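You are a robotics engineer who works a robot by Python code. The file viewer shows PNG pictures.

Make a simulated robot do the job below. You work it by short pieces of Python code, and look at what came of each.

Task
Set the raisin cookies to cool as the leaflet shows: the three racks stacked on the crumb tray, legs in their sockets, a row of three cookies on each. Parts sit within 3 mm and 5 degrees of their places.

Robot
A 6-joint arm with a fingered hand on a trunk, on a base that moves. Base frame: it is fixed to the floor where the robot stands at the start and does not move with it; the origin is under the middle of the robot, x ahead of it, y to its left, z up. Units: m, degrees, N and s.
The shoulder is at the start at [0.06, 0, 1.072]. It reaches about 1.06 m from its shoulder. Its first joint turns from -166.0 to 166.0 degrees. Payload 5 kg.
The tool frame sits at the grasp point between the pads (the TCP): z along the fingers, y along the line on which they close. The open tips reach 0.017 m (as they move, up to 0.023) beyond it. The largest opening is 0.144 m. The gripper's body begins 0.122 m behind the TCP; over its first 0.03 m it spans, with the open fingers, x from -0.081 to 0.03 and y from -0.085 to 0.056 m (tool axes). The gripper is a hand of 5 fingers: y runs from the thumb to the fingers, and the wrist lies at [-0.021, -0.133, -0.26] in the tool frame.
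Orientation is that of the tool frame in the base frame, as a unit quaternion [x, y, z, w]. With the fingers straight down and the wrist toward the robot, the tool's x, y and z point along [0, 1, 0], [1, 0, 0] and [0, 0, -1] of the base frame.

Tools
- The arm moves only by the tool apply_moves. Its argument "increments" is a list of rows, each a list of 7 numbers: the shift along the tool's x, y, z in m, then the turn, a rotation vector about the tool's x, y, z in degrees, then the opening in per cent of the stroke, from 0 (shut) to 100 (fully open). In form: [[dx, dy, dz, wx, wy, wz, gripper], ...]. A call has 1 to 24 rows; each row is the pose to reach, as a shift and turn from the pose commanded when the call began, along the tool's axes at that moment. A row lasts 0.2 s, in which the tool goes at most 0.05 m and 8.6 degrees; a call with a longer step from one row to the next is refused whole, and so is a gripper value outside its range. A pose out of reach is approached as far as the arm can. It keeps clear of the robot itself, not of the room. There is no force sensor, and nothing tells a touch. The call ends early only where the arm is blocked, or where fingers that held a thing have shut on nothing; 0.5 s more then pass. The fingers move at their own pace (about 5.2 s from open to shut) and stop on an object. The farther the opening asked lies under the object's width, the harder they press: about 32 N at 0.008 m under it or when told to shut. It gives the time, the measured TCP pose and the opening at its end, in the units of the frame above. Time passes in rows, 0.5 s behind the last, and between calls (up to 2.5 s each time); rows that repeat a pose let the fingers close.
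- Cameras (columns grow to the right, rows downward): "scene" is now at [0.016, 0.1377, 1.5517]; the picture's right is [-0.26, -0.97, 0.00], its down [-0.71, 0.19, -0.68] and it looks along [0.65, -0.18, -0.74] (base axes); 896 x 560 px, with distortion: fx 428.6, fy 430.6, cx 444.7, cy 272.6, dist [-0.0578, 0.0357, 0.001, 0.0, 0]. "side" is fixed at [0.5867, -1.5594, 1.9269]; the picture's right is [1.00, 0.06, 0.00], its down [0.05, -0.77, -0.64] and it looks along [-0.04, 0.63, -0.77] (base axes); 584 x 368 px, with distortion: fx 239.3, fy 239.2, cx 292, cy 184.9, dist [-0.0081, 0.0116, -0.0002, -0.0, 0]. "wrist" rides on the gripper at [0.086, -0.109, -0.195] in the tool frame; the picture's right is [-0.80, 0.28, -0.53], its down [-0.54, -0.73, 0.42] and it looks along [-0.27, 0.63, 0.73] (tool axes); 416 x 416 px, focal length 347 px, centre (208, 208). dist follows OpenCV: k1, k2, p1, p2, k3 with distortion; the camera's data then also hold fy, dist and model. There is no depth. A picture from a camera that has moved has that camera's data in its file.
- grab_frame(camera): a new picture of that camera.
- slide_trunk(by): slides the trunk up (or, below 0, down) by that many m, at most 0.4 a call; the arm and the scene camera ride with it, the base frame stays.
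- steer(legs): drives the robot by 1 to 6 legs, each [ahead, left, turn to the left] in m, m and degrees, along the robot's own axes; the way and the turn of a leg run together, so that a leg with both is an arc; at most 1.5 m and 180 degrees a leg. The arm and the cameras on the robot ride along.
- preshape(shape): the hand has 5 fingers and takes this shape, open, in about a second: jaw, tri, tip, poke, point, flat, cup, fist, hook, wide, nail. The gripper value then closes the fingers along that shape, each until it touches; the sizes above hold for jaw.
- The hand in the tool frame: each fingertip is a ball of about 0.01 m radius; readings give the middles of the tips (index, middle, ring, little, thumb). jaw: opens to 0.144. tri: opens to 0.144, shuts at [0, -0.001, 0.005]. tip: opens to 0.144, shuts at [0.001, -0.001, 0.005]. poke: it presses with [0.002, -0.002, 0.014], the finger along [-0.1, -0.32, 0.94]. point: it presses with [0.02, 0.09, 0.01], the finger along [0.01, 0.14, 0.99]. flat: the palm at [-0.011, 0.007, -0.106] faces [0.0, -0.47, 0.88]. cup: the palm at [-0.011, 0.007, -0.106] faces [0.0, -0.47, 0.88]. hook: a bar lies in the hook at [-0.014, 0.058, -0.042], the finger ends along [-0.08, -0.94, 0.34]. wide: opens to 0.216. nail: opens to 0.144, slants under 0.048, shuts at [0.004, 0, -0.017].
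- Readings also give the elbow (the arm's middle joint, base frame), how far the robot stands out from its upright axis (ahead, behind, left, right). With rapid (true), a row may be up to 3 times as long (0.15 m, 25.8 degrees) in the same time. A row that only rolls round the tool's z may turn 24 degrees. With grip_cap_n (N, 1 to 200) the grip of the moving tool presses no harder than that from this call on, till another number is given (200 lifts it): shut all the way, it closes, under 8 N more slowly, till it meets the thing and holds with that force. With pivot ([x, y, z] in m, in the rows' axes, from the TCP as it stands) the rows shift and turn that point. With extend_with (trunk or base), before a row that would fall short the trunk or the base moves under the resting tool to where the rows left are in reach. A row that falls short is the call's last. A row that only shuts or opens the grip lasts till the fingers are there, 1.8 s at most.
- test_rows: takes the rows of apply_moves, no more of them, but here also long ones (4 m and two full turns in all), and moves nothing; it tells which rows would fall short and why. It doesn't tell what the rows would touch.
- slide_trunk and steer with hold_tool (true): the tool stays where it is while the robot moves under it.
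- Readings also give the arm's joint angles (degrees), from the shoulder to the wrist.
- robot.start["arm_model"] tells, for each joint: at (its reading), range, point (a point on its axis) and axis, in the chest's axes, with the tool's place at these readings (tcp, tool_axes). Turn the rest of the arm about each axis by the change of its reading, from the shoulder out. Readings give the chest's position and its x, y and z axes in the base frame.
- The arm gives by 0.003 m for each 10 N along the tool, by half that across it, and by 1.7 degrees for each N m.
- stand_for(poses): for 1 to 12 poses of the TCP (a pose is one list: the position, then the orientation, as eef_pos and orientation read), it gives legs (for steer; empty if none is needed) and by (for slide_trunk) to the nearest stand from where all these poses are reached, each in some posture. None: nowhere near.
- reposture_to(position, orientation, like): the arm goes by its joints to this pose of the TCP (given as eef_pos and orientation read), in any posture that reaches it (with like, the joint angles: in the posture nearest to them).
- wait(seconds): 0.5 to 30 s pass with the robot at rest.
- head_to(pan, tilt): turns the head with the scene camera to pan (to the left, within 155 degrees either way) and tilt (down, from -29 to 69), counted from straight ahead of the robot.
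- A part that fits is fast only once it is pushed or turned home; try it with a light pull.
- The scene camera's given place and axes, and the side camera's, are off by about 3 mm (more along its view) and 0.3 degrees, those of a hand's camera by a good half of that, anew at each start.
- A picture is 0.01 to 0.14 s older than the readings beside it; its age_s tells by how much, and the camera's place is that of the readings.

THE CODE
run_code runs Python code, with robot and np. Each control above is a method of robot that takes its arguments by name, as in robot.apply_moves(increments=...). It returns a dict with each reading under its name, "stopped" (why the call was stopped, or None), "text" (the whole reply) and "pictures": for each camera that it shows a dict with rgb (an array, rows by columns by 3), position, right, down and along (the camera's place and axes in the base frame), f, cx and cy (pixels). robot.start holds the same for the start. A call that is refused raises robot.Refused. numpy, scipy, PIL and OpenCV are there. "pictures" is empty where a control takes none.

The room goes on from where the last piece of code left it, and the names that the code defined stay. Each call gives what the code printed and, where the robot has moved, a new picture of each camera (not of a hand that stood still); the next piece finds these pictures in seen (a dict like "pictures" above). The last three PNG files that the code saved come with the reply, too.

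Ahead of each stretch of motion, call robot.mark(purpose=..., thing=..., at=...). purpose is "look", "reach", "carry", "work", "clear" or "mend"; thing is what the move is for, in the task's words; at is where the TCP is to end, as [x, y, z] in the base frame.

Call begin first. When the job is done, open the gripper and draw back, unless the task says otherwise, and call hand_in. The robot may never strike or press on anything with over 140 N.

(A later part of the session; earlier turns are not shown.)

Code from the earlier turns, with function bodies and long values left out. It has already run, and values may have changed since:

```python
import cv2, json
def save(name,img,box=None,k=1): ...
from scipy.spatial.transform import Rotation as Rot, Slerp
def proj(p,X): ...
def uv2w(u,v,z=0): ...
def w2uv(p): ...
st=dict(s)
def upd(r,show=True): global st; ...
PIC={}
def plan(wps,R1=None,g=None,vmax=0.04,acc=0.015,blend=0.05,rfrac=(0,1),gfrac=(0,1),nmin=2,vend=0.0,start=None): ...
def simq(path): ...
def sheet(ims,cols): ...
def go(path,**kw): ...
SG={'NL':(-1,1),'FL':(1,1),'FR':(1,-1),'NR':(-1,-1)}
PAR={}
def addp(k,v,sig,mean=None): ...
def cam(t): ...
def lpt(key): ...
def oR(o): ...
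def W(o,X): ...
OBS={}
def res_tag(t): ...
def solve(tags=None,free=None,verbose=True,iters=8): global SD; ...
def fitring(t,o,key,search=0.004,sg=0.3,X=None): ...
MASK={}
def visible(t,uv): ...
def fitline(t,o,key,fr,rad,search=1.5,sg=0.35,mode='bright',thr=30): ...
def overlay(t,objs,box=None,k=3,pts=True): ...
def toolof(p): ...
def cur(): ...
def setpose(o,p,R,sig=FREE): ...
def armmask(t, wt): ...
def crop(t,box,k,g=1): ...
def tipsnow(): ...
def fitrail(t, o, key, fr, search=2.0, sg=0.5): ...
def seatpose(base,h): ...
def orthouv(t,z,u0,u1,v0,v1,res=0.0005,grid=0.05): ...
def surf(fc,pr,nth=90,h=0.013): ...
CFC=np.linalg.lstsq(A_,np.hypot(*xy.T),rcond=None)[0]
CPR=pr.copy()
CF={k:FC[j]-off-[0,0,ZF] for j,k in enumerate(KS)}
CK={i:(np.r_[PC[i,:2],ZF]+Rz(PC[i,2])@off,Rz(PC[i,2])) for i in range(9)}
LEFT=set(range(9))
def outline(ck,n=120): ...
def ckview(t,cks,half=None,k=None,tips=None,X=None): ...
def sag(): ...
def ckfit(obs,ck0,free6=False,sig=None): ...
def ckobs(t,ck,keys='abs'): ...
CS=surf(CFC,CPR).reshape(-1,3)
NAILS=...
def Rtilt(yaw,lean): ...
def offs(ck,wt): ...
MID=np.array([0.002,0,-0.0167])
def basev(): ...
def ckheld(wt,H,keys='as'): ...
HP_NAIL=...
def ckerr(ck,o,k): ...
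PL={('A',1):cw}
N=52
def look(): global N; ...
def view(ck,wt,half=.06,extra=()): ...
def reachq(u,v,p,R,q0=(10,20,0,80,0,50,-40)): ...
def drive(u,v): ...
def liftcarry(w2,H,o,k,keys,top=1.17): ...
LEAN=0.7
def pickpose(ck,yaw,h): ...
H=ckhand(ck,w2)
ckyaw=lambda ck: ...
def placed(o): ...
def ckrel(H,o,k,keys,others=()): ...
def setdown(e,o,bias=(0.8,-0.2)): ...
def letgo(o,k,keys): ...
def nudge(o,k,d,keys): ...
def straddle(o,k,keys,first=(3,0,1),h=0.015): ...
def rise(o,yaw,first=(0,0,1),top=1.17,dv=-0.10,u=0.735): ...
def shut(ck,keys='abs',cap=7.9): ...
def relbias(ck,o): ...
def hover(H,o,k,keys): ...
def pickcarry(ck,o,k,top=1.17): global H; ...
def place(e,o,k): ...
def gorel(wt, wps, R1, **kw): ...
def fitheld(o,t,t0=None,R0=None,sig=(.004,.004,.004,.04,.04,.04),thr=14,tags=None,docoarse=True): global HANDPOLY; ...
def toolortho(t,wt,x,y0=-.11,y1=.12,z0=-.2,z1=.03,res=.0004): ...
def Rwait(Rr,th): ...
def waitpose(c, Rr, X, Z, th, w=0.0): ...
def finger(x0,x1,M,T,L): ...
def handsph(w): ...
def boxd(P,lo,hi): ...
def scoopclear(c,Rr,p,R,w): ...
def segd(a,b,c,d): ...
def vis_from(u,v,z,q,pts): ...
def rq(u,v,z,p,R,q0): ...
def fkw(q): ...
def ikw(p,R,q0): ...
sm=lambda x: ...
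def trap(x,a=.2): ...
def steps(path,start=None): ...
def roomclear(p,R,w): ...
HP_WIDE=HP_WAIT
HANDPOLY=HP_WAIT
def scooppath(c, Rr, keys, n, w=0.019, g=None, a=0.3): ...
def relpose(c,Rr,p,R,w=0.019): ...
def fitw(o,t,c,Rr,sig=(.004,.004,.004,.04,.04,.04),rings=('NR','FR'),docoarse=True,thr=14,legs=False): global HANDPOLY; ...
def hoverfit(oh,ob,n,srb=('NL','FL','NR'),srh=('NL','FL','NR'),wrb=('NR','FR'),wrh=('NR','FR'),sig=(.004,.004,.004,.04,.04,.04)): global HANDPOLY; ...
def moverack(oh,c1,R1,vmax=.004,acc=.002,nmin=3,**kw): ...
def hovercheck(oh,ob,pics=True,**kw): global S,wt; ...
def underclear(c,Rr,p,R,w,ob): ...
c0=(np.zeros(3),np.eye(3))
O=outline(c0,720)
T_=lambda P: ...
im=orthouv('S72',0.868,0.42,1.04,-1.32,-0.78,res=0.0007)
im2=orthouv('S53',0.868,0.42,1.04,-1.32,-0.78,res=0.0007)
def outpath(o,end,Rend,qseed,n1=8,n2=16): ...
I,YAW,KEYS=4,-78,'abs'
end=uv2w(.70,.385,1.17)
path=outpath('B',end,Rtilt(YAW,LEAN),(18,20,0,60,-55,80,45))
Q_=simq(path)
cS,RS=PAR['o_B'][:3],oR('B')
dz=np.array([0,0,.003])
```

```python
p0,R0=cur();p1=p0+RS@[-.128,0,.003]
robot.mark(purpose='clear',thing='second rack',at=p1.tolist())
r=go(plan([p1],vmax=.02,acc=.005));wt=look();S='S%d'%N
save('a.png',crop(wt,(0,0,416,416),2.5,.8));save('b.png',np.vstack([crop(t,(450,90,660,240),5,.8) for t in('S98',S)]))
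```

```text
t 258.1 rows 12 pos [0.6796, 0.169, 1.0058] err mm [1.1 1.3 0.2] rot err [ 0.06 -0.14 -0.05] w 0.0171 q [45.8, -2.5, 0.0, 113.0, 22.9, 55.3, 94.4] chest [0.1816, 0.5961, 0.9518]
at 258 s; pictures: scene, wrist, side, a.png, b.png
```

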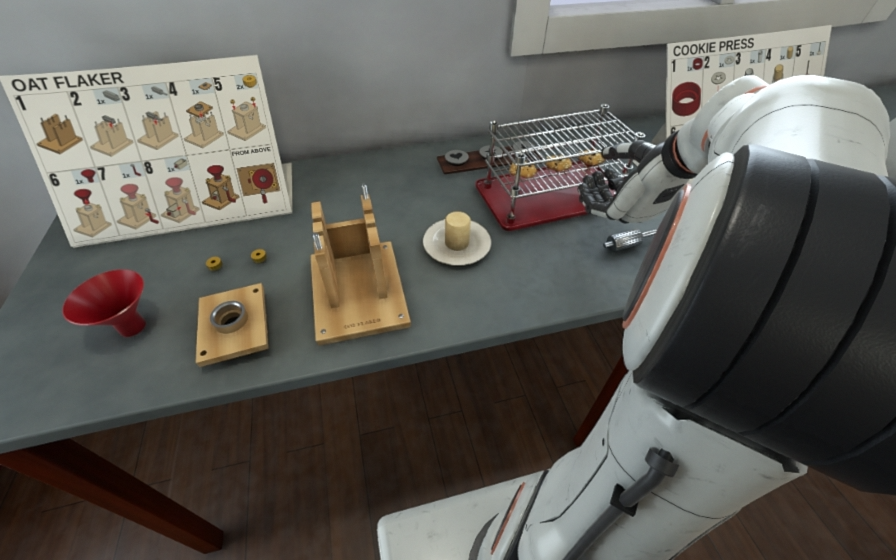

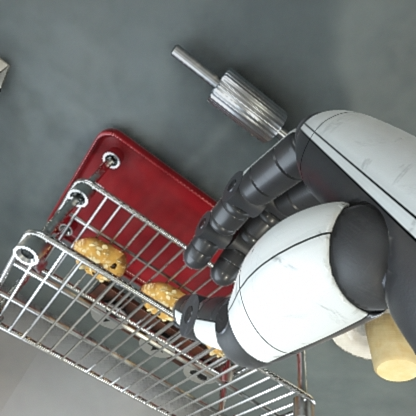

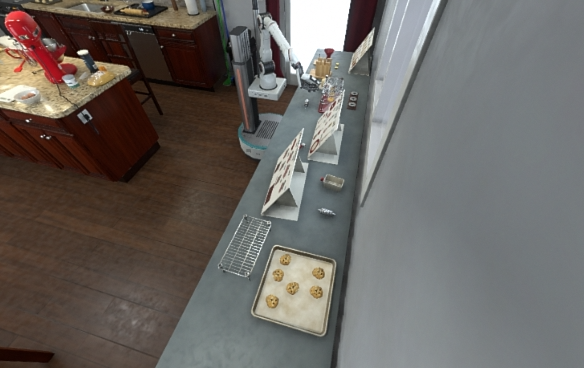

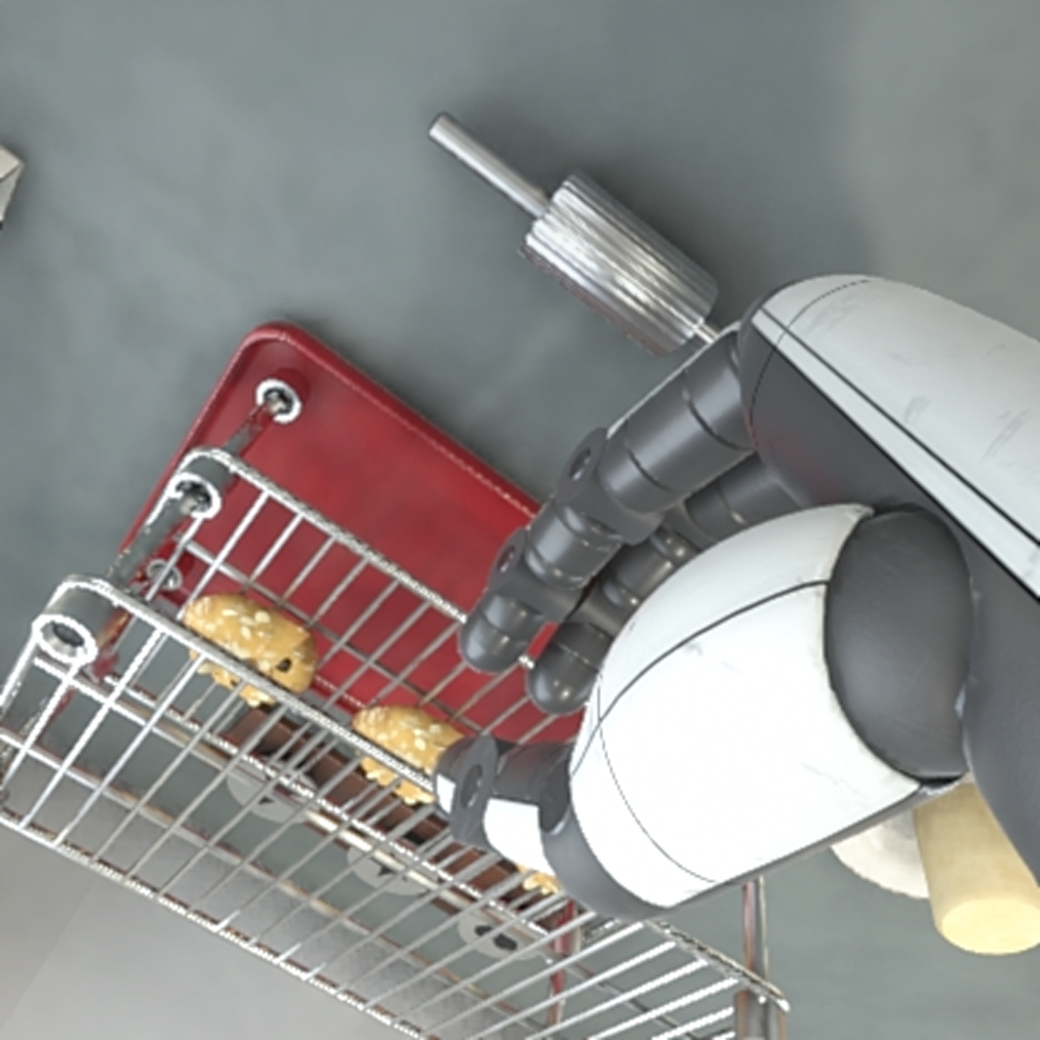

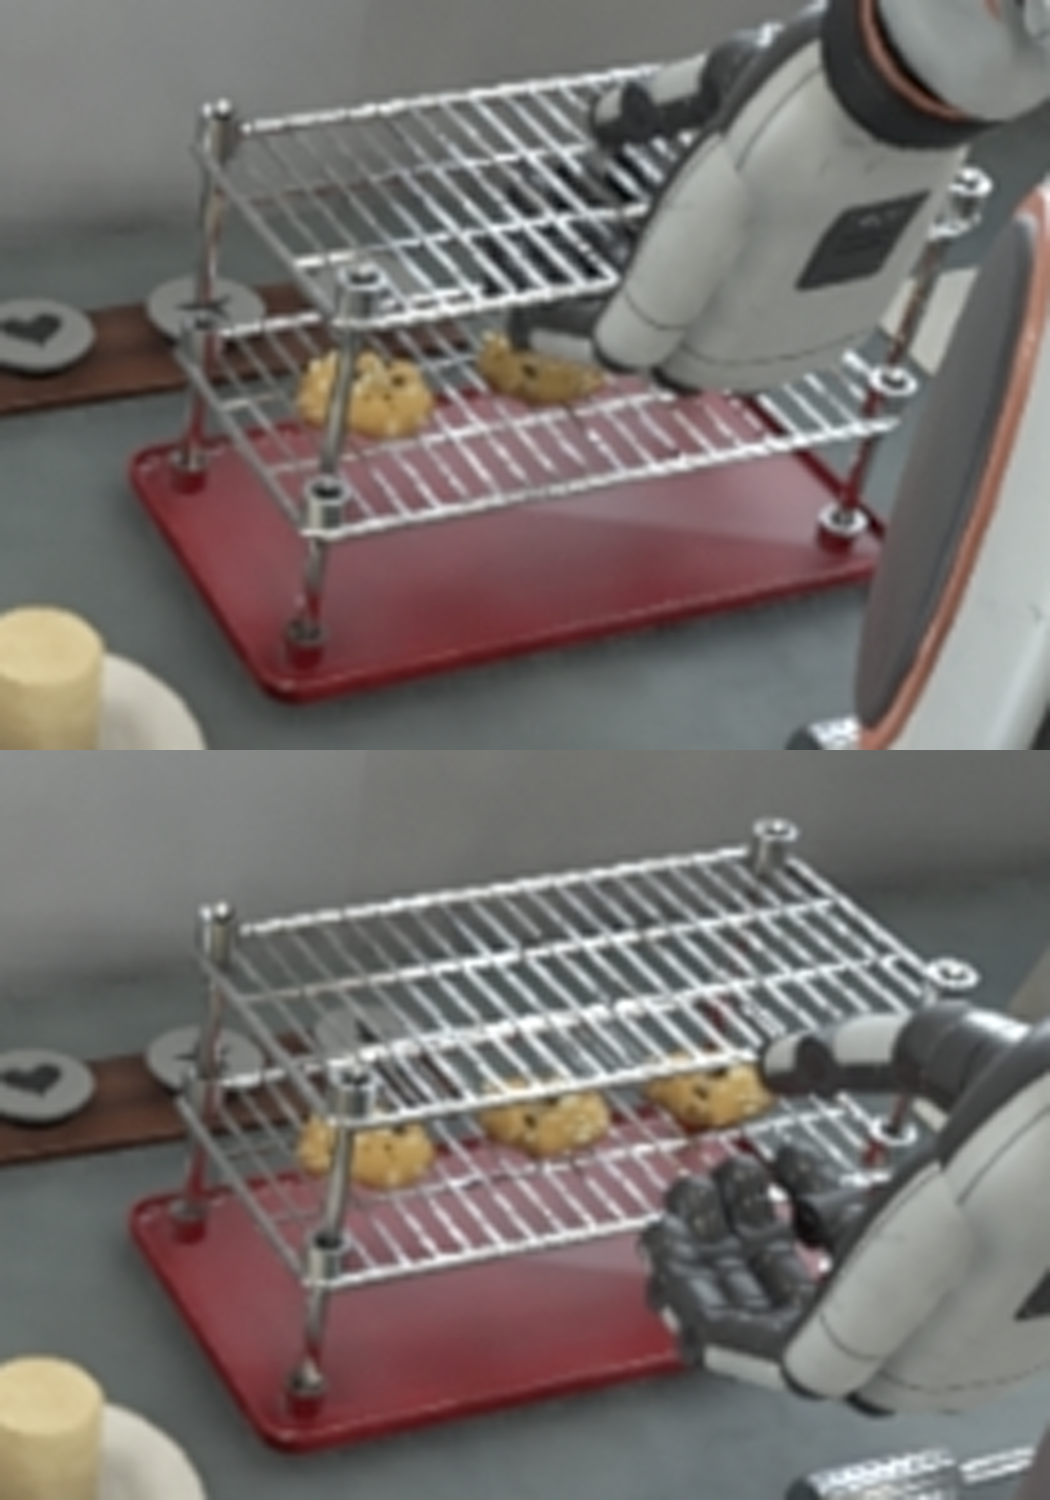

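```python
MASK[S]=[];OBS[S]={};addp('n_'+S,np.zeros(6),[.002]*3+[.003]*3)
print([fitring(S,'T',('sock',k),.003,.4) for k in('NL',)],[fitring(S,'B',('ring',k),.003,.4) for k in SG],[fitring(S,'A',('ring',k),.003,.4) for k in ('NL','NR')])
im=overlay(S,['T','A','B'],box=(450,90,660,240),k=6,pts=False)
for k in(-1,0,1):
    P=outline(PL[('A',k)],90);cv2.polylines(im,[np.round(((proj(cam(S),P)-[450,90]+.5)*6-.5)*16).astype(np.int32)],True,(255,0,255),1,cv2.LINE_AA,4)
save('a.png',im)
def flippath(end,Rend,qseed,via,n=22,r0=.12,g=None):
    p0,R0=cur();qa,_=ikw(p0,R0,np.array(st['joint angles']));qb,e=ikw(end,Rend,qseed);print('q end',qb.round(0),round(e,4))
    pts=plan(list(via)+[end],R0,vmax=.05,acc=.05,blend=.05,nmin=n,g=g);Ra=fkw(qa)[1]
    return [(p,fkw(qa+(qb-qa)*float(trap(((k+1)/n-r0)/(1-r0),.15)))[1],g_) for k,(p,_,g_) in enumerate(pts)]
p0,R0=cur();path=flippath(end,Rtilt(YAW,LEAN),(18,20,0,60,-55,80,45),[p0+[-.005,0,.11]],24,.1);print(len(path),steps(path))
for (p,R,g) in path[::2]: print(w2uv(p).round(3),underclear(cS,RS,p,R,.018,'A'))
```

```text
[array([ 0. , -0.8])] [array([ 0.2, -2.6]), array([4. , 2.4]), array([ 0.6, -1.8]), array([ 0.8, -2.8])] [array([-0.6, -0.2]), array([-0.4,  0.4])]
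q end [ 13.  16.   0.  58. -60.  99.  21.] 0.0
24 (np.float64(0.0119), np.float64(8.1))
[0.631 0.302 1.008] {'fingers': 36, 'thumb': 29, 'cookie': 93, 'lower': 55}
[0.631 0.302 1.02 ] {'fingers': 34, 'thumb': 37, 'cookie': 99, 'lower': 65}
[0.63  0.301 1.043] {'fingers': 38, 'thumb': 54, 'cookie': 114, 'lower': 85}
[0.629 0.301 1.066] {'fingers': 52, 'thumb': 73, 'cookie': 133, 'lower': 107}
[0.63  0.303 1.09 ] {'fingers': 70, 'thumb': 92, 'cookie': 151, 'lower': 129}
[0.636 0.311 1.112] {'fingers': 87, 'thumb': 109, 'cookie': 166, 'lower': 149}
[0.646 0.323 1.129] {'fingers': 98, 'thumb': 120, 'cookie': 176, 'lower': 164}
[0.66  0.339 1.14 ] {'fingers': 107, 'thumb': 127, 'cookie': 181, 'lower': 175}
[0.674 0.355 1.151] {'fingers': 118, 'thumb': 134, 'cookie': 188, 'lower': 187}
[0.686 0.369 1.16 ] {'fingers': 130, 'thumb': 140, 'cookie': 196, 'lower': 200}
[0.695 0.379 1.166] {'fingers': 140, 'thumb': 144, 'cookie': 203, 'lower': 210}
[0.699 0.384 1.169] {'fingers': 146, 'thumb': 146, 'cookie': 207, 'lower': 215}
at 258 s; pictures: a.png
```

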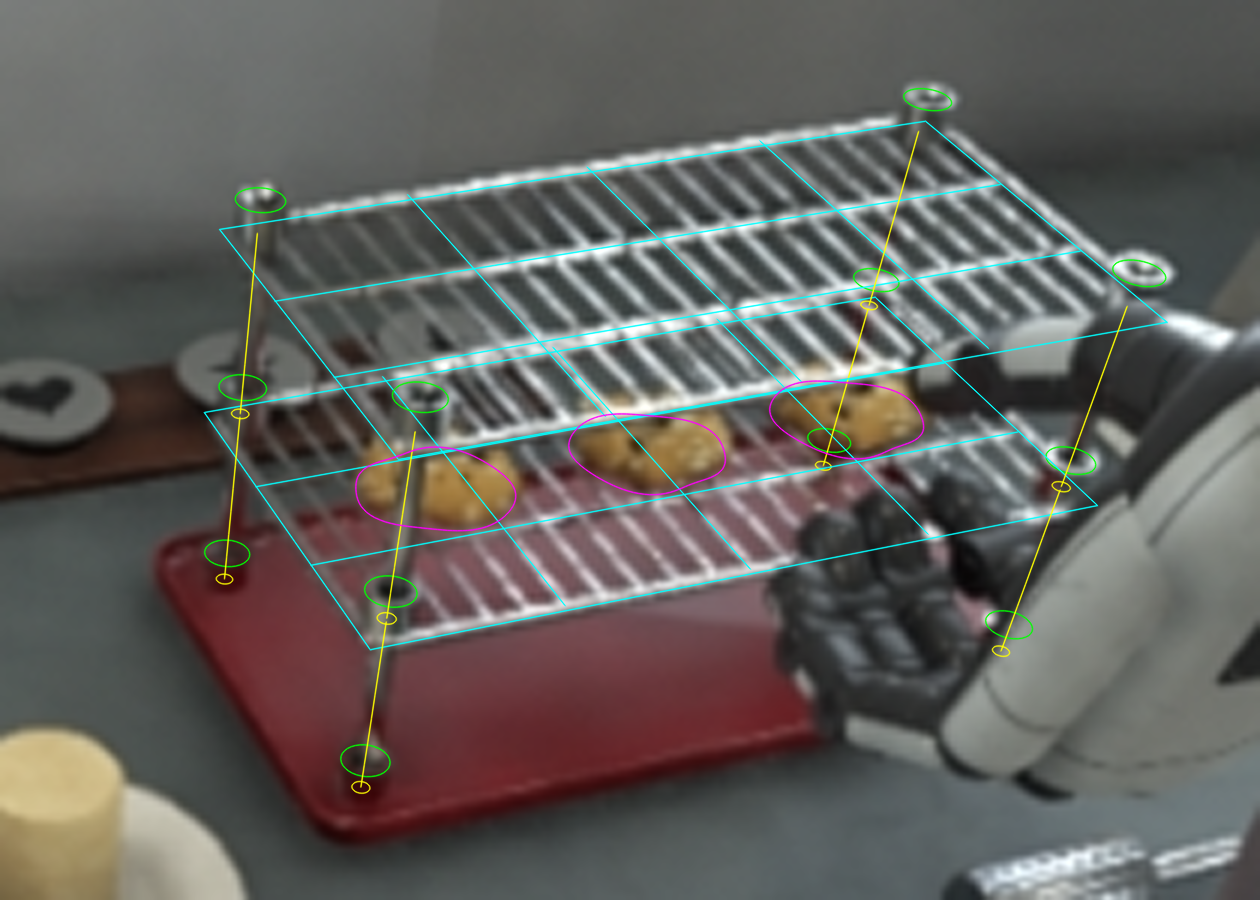

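```python
robot.mark(purpose='reach',thing='raisin cookie',at=pickpose(CK[I],YAW,.8697)[0].tolist())
r=go(path);wt=look()
if r and not r['stopped']:
    r=upd(robot.preshape(shape='nail'));GRIP=100
    print(cur()[0]);r=drive(0.065,-0.88);print(basev());wt=look()
    save('a.png',sheet([ckview(t,[CK[i] for i in LEFT],X=CK[I][0],half=.16) for t in(wt,'S%d'%N)],2))
```

```text
t 264.1 rows 24 pos [0.7625, 0.2351, 1.1719] err mm [-0.8 -1.8  3.5] rot err [ 0.38  0.04 -0.35] w 0.0171 q [13.5, 16.6, 0.0, 57.1, -59.9, 99.4, 20.2] chest [0.1821, 0.5962, 0.9518]
{'stopped': None, 't': 265.0, 'eef_pos': [0.7625, 0.2352, 1.1721], 'orientation': [0.995, 0.102, 0.0, 0.004], 'grip_width': 0.134, 'joint angles': [13.5, 16.7, 0.0, 57.0, -60.0, 99.5, 20.1], 'robot x, y, heading': [0.1846, 0.5989, -11.9], 'chest position': [0.1822, 0.5962, 0.9518]}
[0.7624 0.2345 1.1733]
{'stopped': None, 't': 272.7, 'eef_pos': [0.4525, -1.2627, 1.1714], 'orientation': [0.995, 0.098, 0.0, 0.003], 'grip_width': 0.1363, 'joint angles': [13.5, 16.7, 0.0, 57.0, -59.8, 99.5, 20.1], 'robot x, y, heading': [-0.1226, -0.8988, -12.1], 'chest position': [-0.1247, -0.8958, 0.9506]}
[ 0.058  -0.9026]
at 274 s; pictures: scene, wrist, side, a.png
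```

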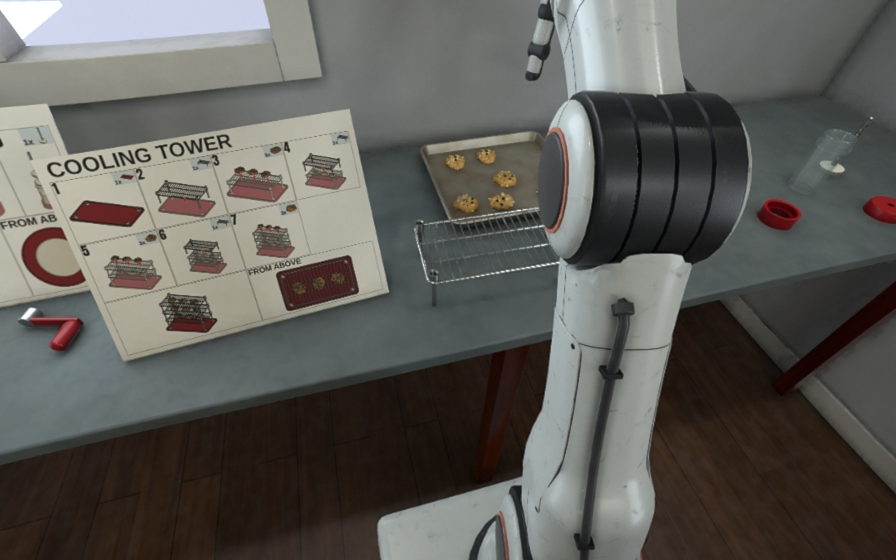

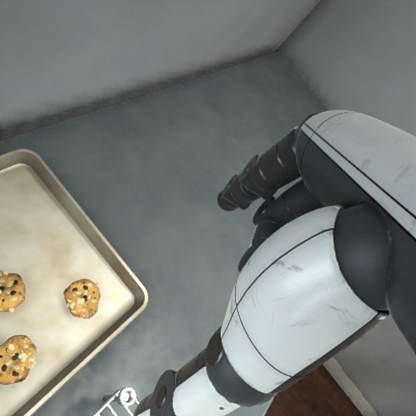

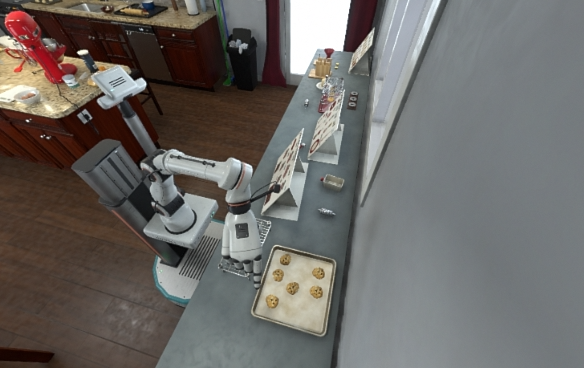

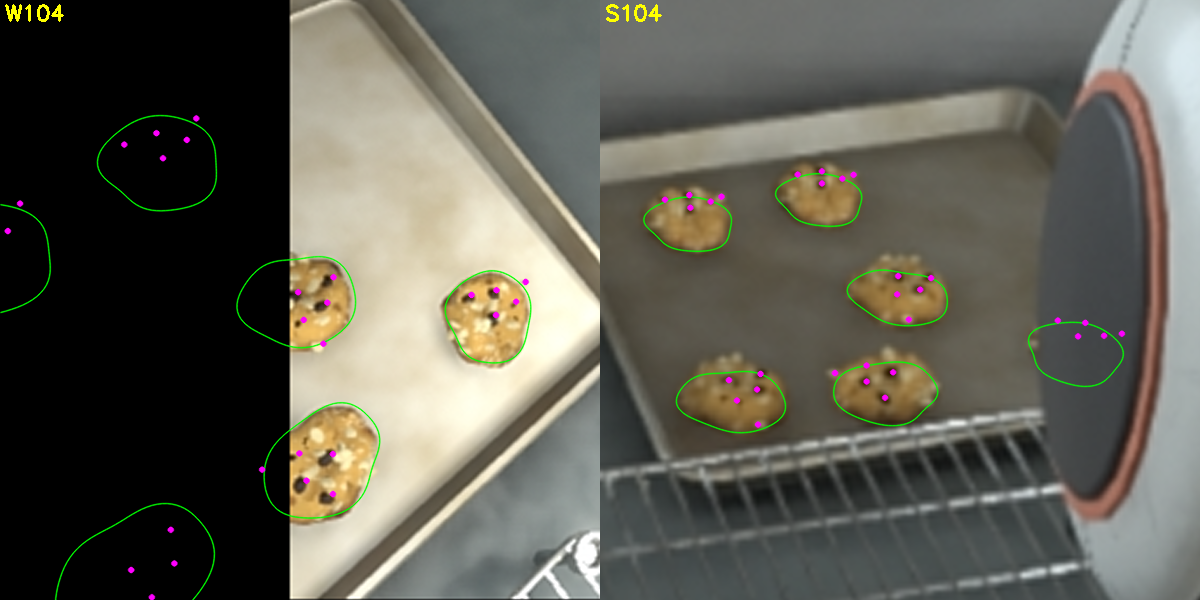

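```python
def approach(i,yaw,keys='abs'):
    tg,R=pickpose(CK[i],yaw,0.889)
    r=go(plan([tg+[0,0,.07],tg],R,g=33,vmax=0.045,acc=0.012,rfrac=(0,0.85),nmin=20 if GRIP>50 else 2,gfrac=(0,.55)));wt=look()
    ck=CK[i]
    for _ in range(2): ck=ckfit(ckobs(wt,ck,keys),ck)
    print(wt,((ck[0]-CK[i][0])*1000).round(1),offs(ck,wt));save('a.png',sheet(view(ck,wt),2));return ck
ck=approach(I,YAW,KEYS);print(st['fingertips'],tipsnow().round(4),ckyaw(ck))
```

```text
t 281.2 rows 20 pos [0.5706, -1.2565, 0.8727] err mm [-2.2 -0.1  0.3] rot err [ 0.17 -0.04 -0.24] w 0.0456 q [8.6, 33.0, 0.0, 75.7, -56.2, 65.1, 57.8] chest [-0.1236, -0.8952, 0.9525]
W105 [-1.1  2.3  0. ] {'idx': np.float64(10.8), 'th': np.float64(9.7), 'lat': np.float64(1.6), 'h': array([25.3, 26.7])}
[[0.0026, 0.0347, -0.0153], [-0.0123, -0.0047, -0.067], [-0.0346, -0.0097, -0.0786], [-0.052, -0.0129, -0.0878], [0.0014, -0.0348, -0.0174]] [[ 0.0036  0.0355 -0.016 ]
 [-0.0105 -0.0037 -0.0664]
 [-0.034  -0.0085 -0.0785]
 [-0.0508 -0.0109 -0.0875]
 [ 0.0038 -0.0339 -0.0177]] -160.3242255647702
at 281 s; pictures: scene, wrist, side, a.png
```

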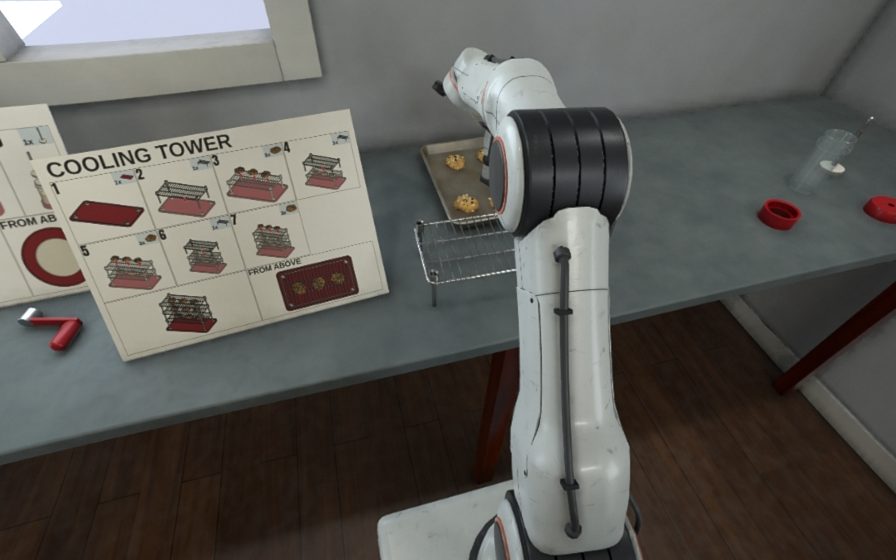

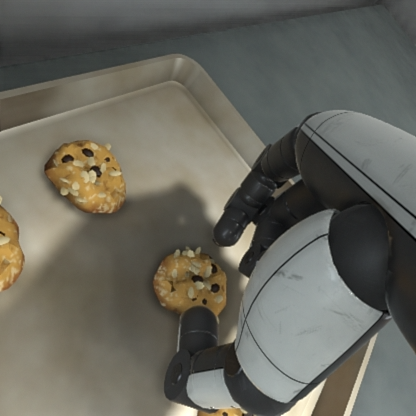

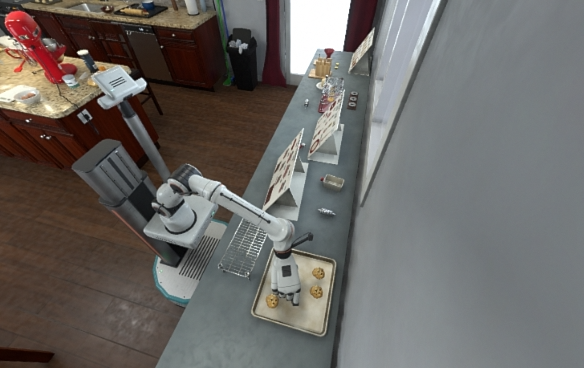

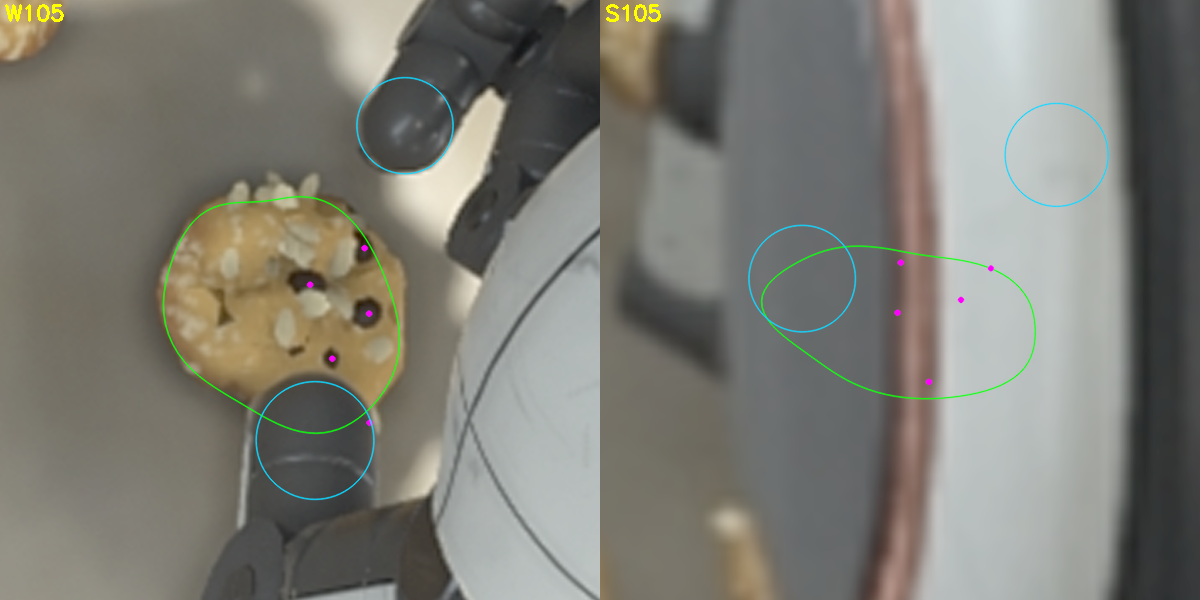

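```python
wt='W%d'%N
for ks in('abs','acs','abc','abcs'):
    c_=ckfit(ckobs(wt,ck,ks),ck);print(ks,((c_[0]-ck[0])*1000).round(1),round(ckyaw(c_),1))
KEYS='acs'
e=pickcarry(ck,'B',1,top=1.17)
```

```text
abs [-0.   0.1  0. ] -160.1
acs [0.6 0.8 0. ] -159.8
abc [ 1.1 -0.8  0. ] -163.7
abcs [0.5 0.  0. ] -161.2
t 282.9 rows 6 pos [0.572, -1.2544, 0.8577] err mm [0.8 0.  4.8] rot err [-0.04 -0.22  0.27] w 0.0458 q [8.4, 33.6, 0.0, 77.0, -56.5, 62.9, 60.0] chest [-0.1239, -0.8937, 0.9515]
W106 {'idx': np.float64(6.7), 'th': np.float64(11.7), 'lat': np.float64(0.6), 'h': array([12.5, 12.4])} sag [0.7 1.3 5.2] [ 0.7 -0.1  0. ]
t 284.0 None w 0.0439 [[0.002, 0.0318, -0.0173], [-0.0115, -0.006, -0.0749], [-0.0347, -0.0099, -0.0853], [-0.0515, -0.0108, -0.0948], [0.0037, -0.0311, -0.0186]]
W107 {'idx': np.float64(5.4), 'th': np.float64(8.5), 'lat': np.float64(-0.8), 'h': array([12.2, 12.6])} [ 0.3 -0.8  0. ] 0.0633
285.3 None 0.0426
slip px [[-0.2, 0.1], [-1.8, -0.3], [-0.3, 0.0]]
t 288.5 rows 14 pos [0.528, -1.1307, 1.1698] err mm [ 0.3  1.5 -0.1] rot err [ 0.04 -0.16  0.1 ] w 0.0426 q [14.1, 13.2, 0.0, 62.3, -11.3, 81.0, -41.7] chest [-0.1236, -0.8943, 0.9517]
slip px [[0.3, -0.0], [2.0, -0.9], [-0.1, -0.1]]
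{'stopped': None, 't': 295.7, 'eef_pos': [0.829, 0.3392, 1.1694], 'orientation': [0.751, 0.66, 0.001, 0.006], 'grip_width': 0.0422, 'joint angles': [13.9, 13.4, 0.0, 61.9, -12.0, 81.3, -41.6], 'robot x, y, heading': [0.1734, 0.5609, -10.9], 'chest position': [0.1746, 0.5608, 0.9515]}
[0.0583 0.5845]
slip px [[-0.7, 0.4], [-0.7, 1.7], [-0.1, 0.4]]
t 297.9 rows 9 pos [0.81, 0.2514, 1.0106] err mm [-0.7 -1.7 -0.7] rot err [-0.31 -0.12  0.27] w 0.0419 q [23.2, 13.0, 0.0, 84.8, 5.4, 57.4, -50.4] chest [0.1745, 0.5603, 0.9515]
W111 tied 9 19 med res 0.44 moved [0.1 2.6 0.2] [ 0.36 -0.18  0.02]
W111 cookie off [0.3 0.8 9.6]
at 298 s; pictures: scene, wrist, side, a.png
```

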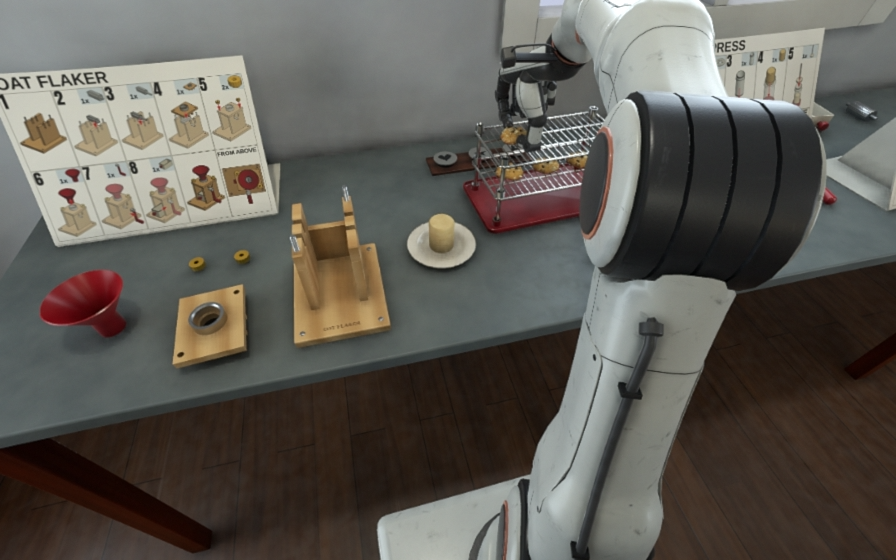

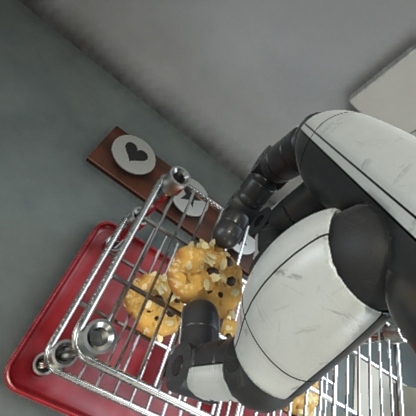

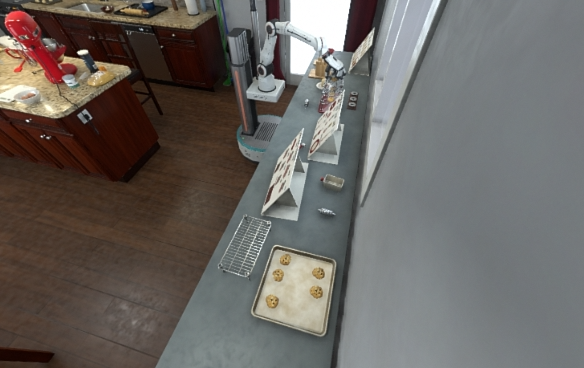

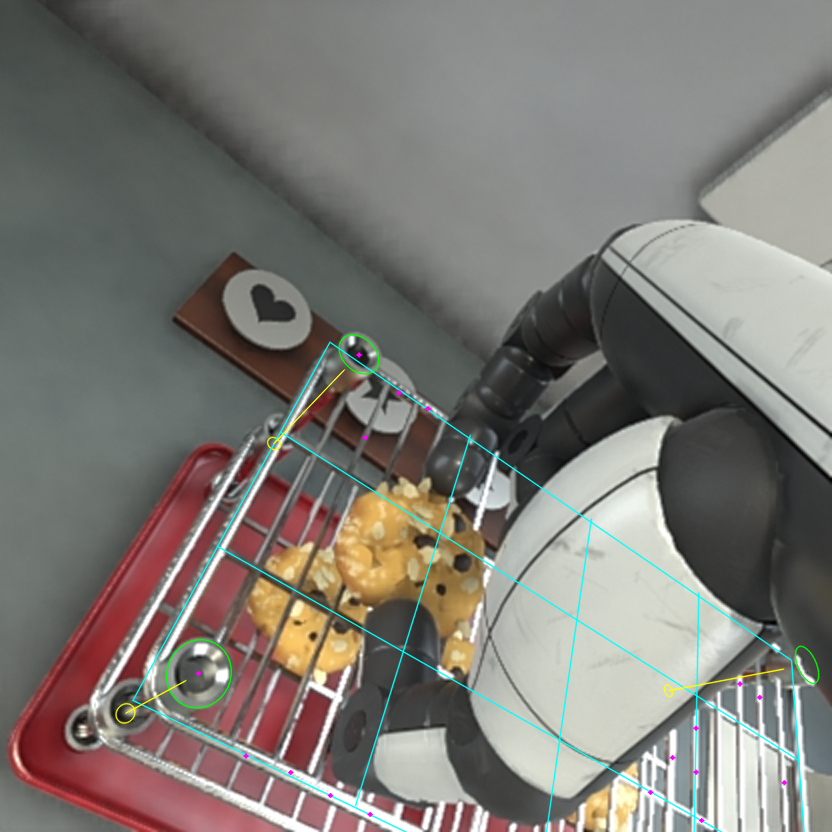

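```python
wt='W%d'%N
save('a.png',overlay(wt,['X'+wt,'A','T'],(10,150,300,416),4));save('b.png',sheet(view(CKH,wt,.07),2))
```

```text
at 298 s; pictures: a.png, b.png
```

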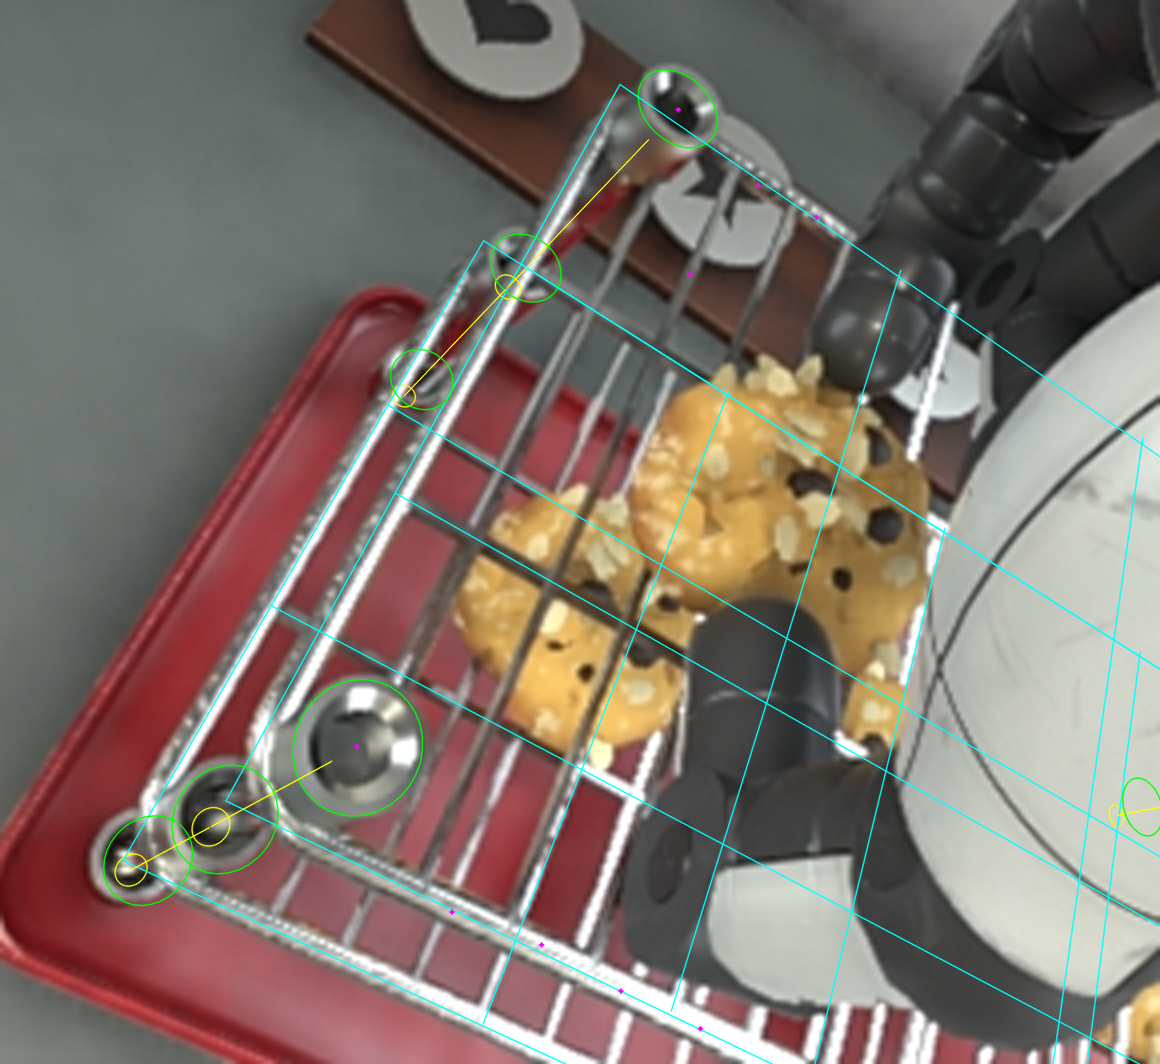

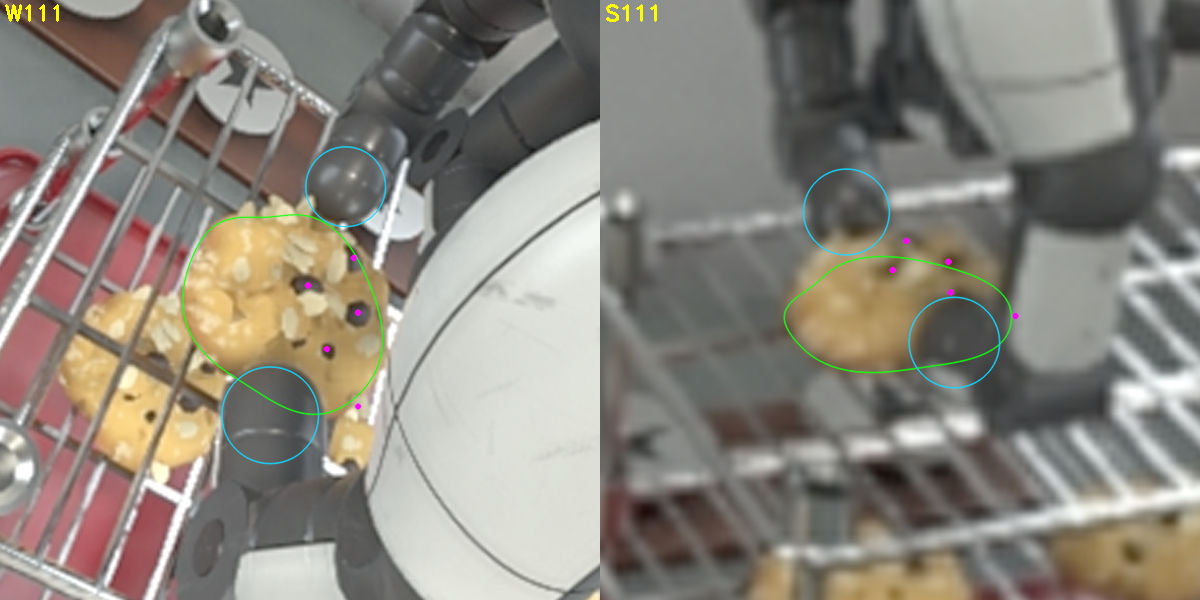

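```python
def tie(t,o0,cks=(),rings=('NL','FL','FR','NR'),thr=14):
    # correct the noisy pose of picture t by the resting rack o0
    global HANDPOLY
    from scipy.spatial import ConvexHull
    HANDPOLY=HP_NAIL if PIC[t]['st'].get('shape')=='nail' else HP_WIDE;o='X'+t
    setpose(o,PAR['o_'+o0][:3],oR(o0),[.0015,.0015,.0008,.004,.004,.004] if t[0]=='W' else [.002,.002,.0003,.001,.001,.003]);MASK[t]=[]
    if t[0]=='S': armmask(t,'W'+t[1:])
    for ck in cks:
        if ck[0][2]>PAR['o_'+o0][2]-.02: uv=proj(cam(t),(CS*1.2)@ck[1].T+ck[0]);MASK[t].append(uv[ConvexHull(uv).vertices])
    OBS[t]={}
    def ringsfit(sr):
        for k in rings:
            X=W(o,lpt(('ring',k)))
            if visible(t,proj(cam(t),X+np.array([[.007,0,0],[-.007,0,0],[0,.007,0],[0,-.007,0]]))).all(): fitring(t,o,('ring',k),sr,0.4)
    ringsfit(.005)
    if OBS[t]: solve([t],['o_'+o],verbose=False)
    for sr in((3,2,1.5) if t[0]=='W' else(1.5,1.2)):
        n=0
        for key,fr,rad in [(('w',i),[.12,.22,.44,.56,.78,.88] if abs(i)<9 else [.44,.56],.0008) for i in range(-8,9)]+[(('l',i),(np.arange(20)+.5)/20,.0012) for i in(-1,1)]:
            got=[]
            for mode in('bright','dark') if t[0]=='W' and sr<3 else('bright',):
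                if fitline(t,o,key,fr,rad,sr,.5,mode,thr*(1 if mode=='bright' else 1.3)): got.append(OBS[t][(o,key)][1])
            if got: OBS[t][(o,key)]=('ln',np.vstack(got),.5);n+=len(np.vstack(got))
        ringsfit(.002)
        if t[0]=='W' and sr<3:
            for key in [('R',1),('R',-1)]: fitrail(t,o,key,(np.arange(1,18)+.5)/20)
            fitrail(t,o,('E',1),[.2,.27,.42,.5,.58],sg=.8)
        solve([t],['o_'+o],verbose=False)
    res=np.concatenate(res_tag(t));Q=oR(o0)@oR(o).T;d=PAR['o_'+o0][:3]-Q@PAR['o_'+o][:3];p=PIC[t];p0=toolof(p)[0] if t[0]=='W' else PAR['o_'+o0][:3]
    p['position']=Q@p['position']+d
    for k in('right','down','along','R0'): p[k]=Q@p[k]
    print(t,'tied',n,len(res),'med res',np.median(abs(res)).round(2),'moved',((Q@p0+d-p0)*1000).round(1),np.degrees(Rot.from_matrix(Q).as_rotvec()).round(2));setpose(o,PAR['o_'+o0][:3],oR(o0))
cS,RS=seatpose('A',-0.0104);setpose('B',cS+RS@[.0003,-.0012,0],RS)
SOFF={'A':np.zeros(3),'B':np.array([-.0001,.0005,0]),'C':np.zeros(3)}
slot=lambda o,k:W(o,np.array([0,0.079*k,-0.0001])+SOFF[o])
tie(wt,'B',[CKH]);CKH=ckheld(wt,H,KEYS);e=ckerr(CKH,'B',1);print(e,ckerr(ckheld(wt,H,'as'),'B',1),ckerr(ckheld(wt,H,'abs'),'B',1),np.degrees(Rot.from_matrix(CKH[1]).as_euler('xyz')).round(1))
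save('a.png',overlay(wt,['X'+wt],(10,150,416,416),3))
```

```text
W111 tied 16 29 med res 0.77 moved [ 0.1 -1.2  0.4] [-0.06  0.23 -0.07]
[ 0.4  0.4 10. ] [0.5 0.2 9.9] [ 1.9  0.4 10.7] [ -0.4  -1.1 -92.2]
at 298 s; pictures: a.png
```

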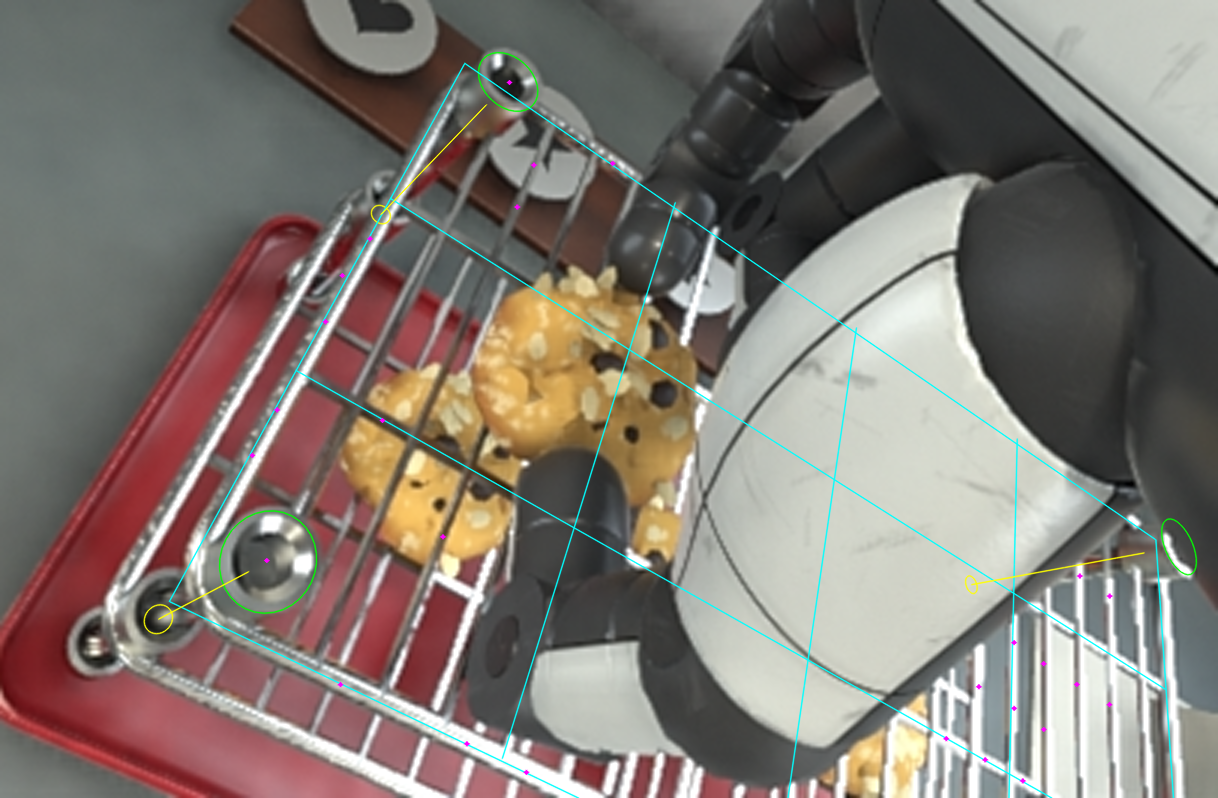

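```python
e=place(e,'B',1);print(e)
```

```text
t 298.9 None 0.0419
W112 tied 16 30 med res 0.75 moved [-0.4  0.3  0.9] [0.18 0.1  0.04]
W112 cookie off [0.9 0.8 0.4]
t 300.2 None w 0.0433 [[0.0014, 0.0325, -0.0158], [-0.0121, -0.0021, -0.0827], [-0.035, -0.0062, -0.0929], [-0.0543, -0.0082, -0.0996], [0.0028, -0.0347, -0.0187]]
W113 tied 20 34 med res 1.09 moved [-1.   1.7  0.3] [ 0.23  0.35 -0.2 ]
   cookie 1 [1.2 0.7 0. ] yaw -92.6
{'idx': np.float64(6.1), 'th': np.float64(12.1), 'lat': np.float64(-0.7), 'h': array([12.4, 14.4])}
[1.2 0.7 0. ]
at 300 s; pictures: scene, wrist, side, a.png, b.png
```

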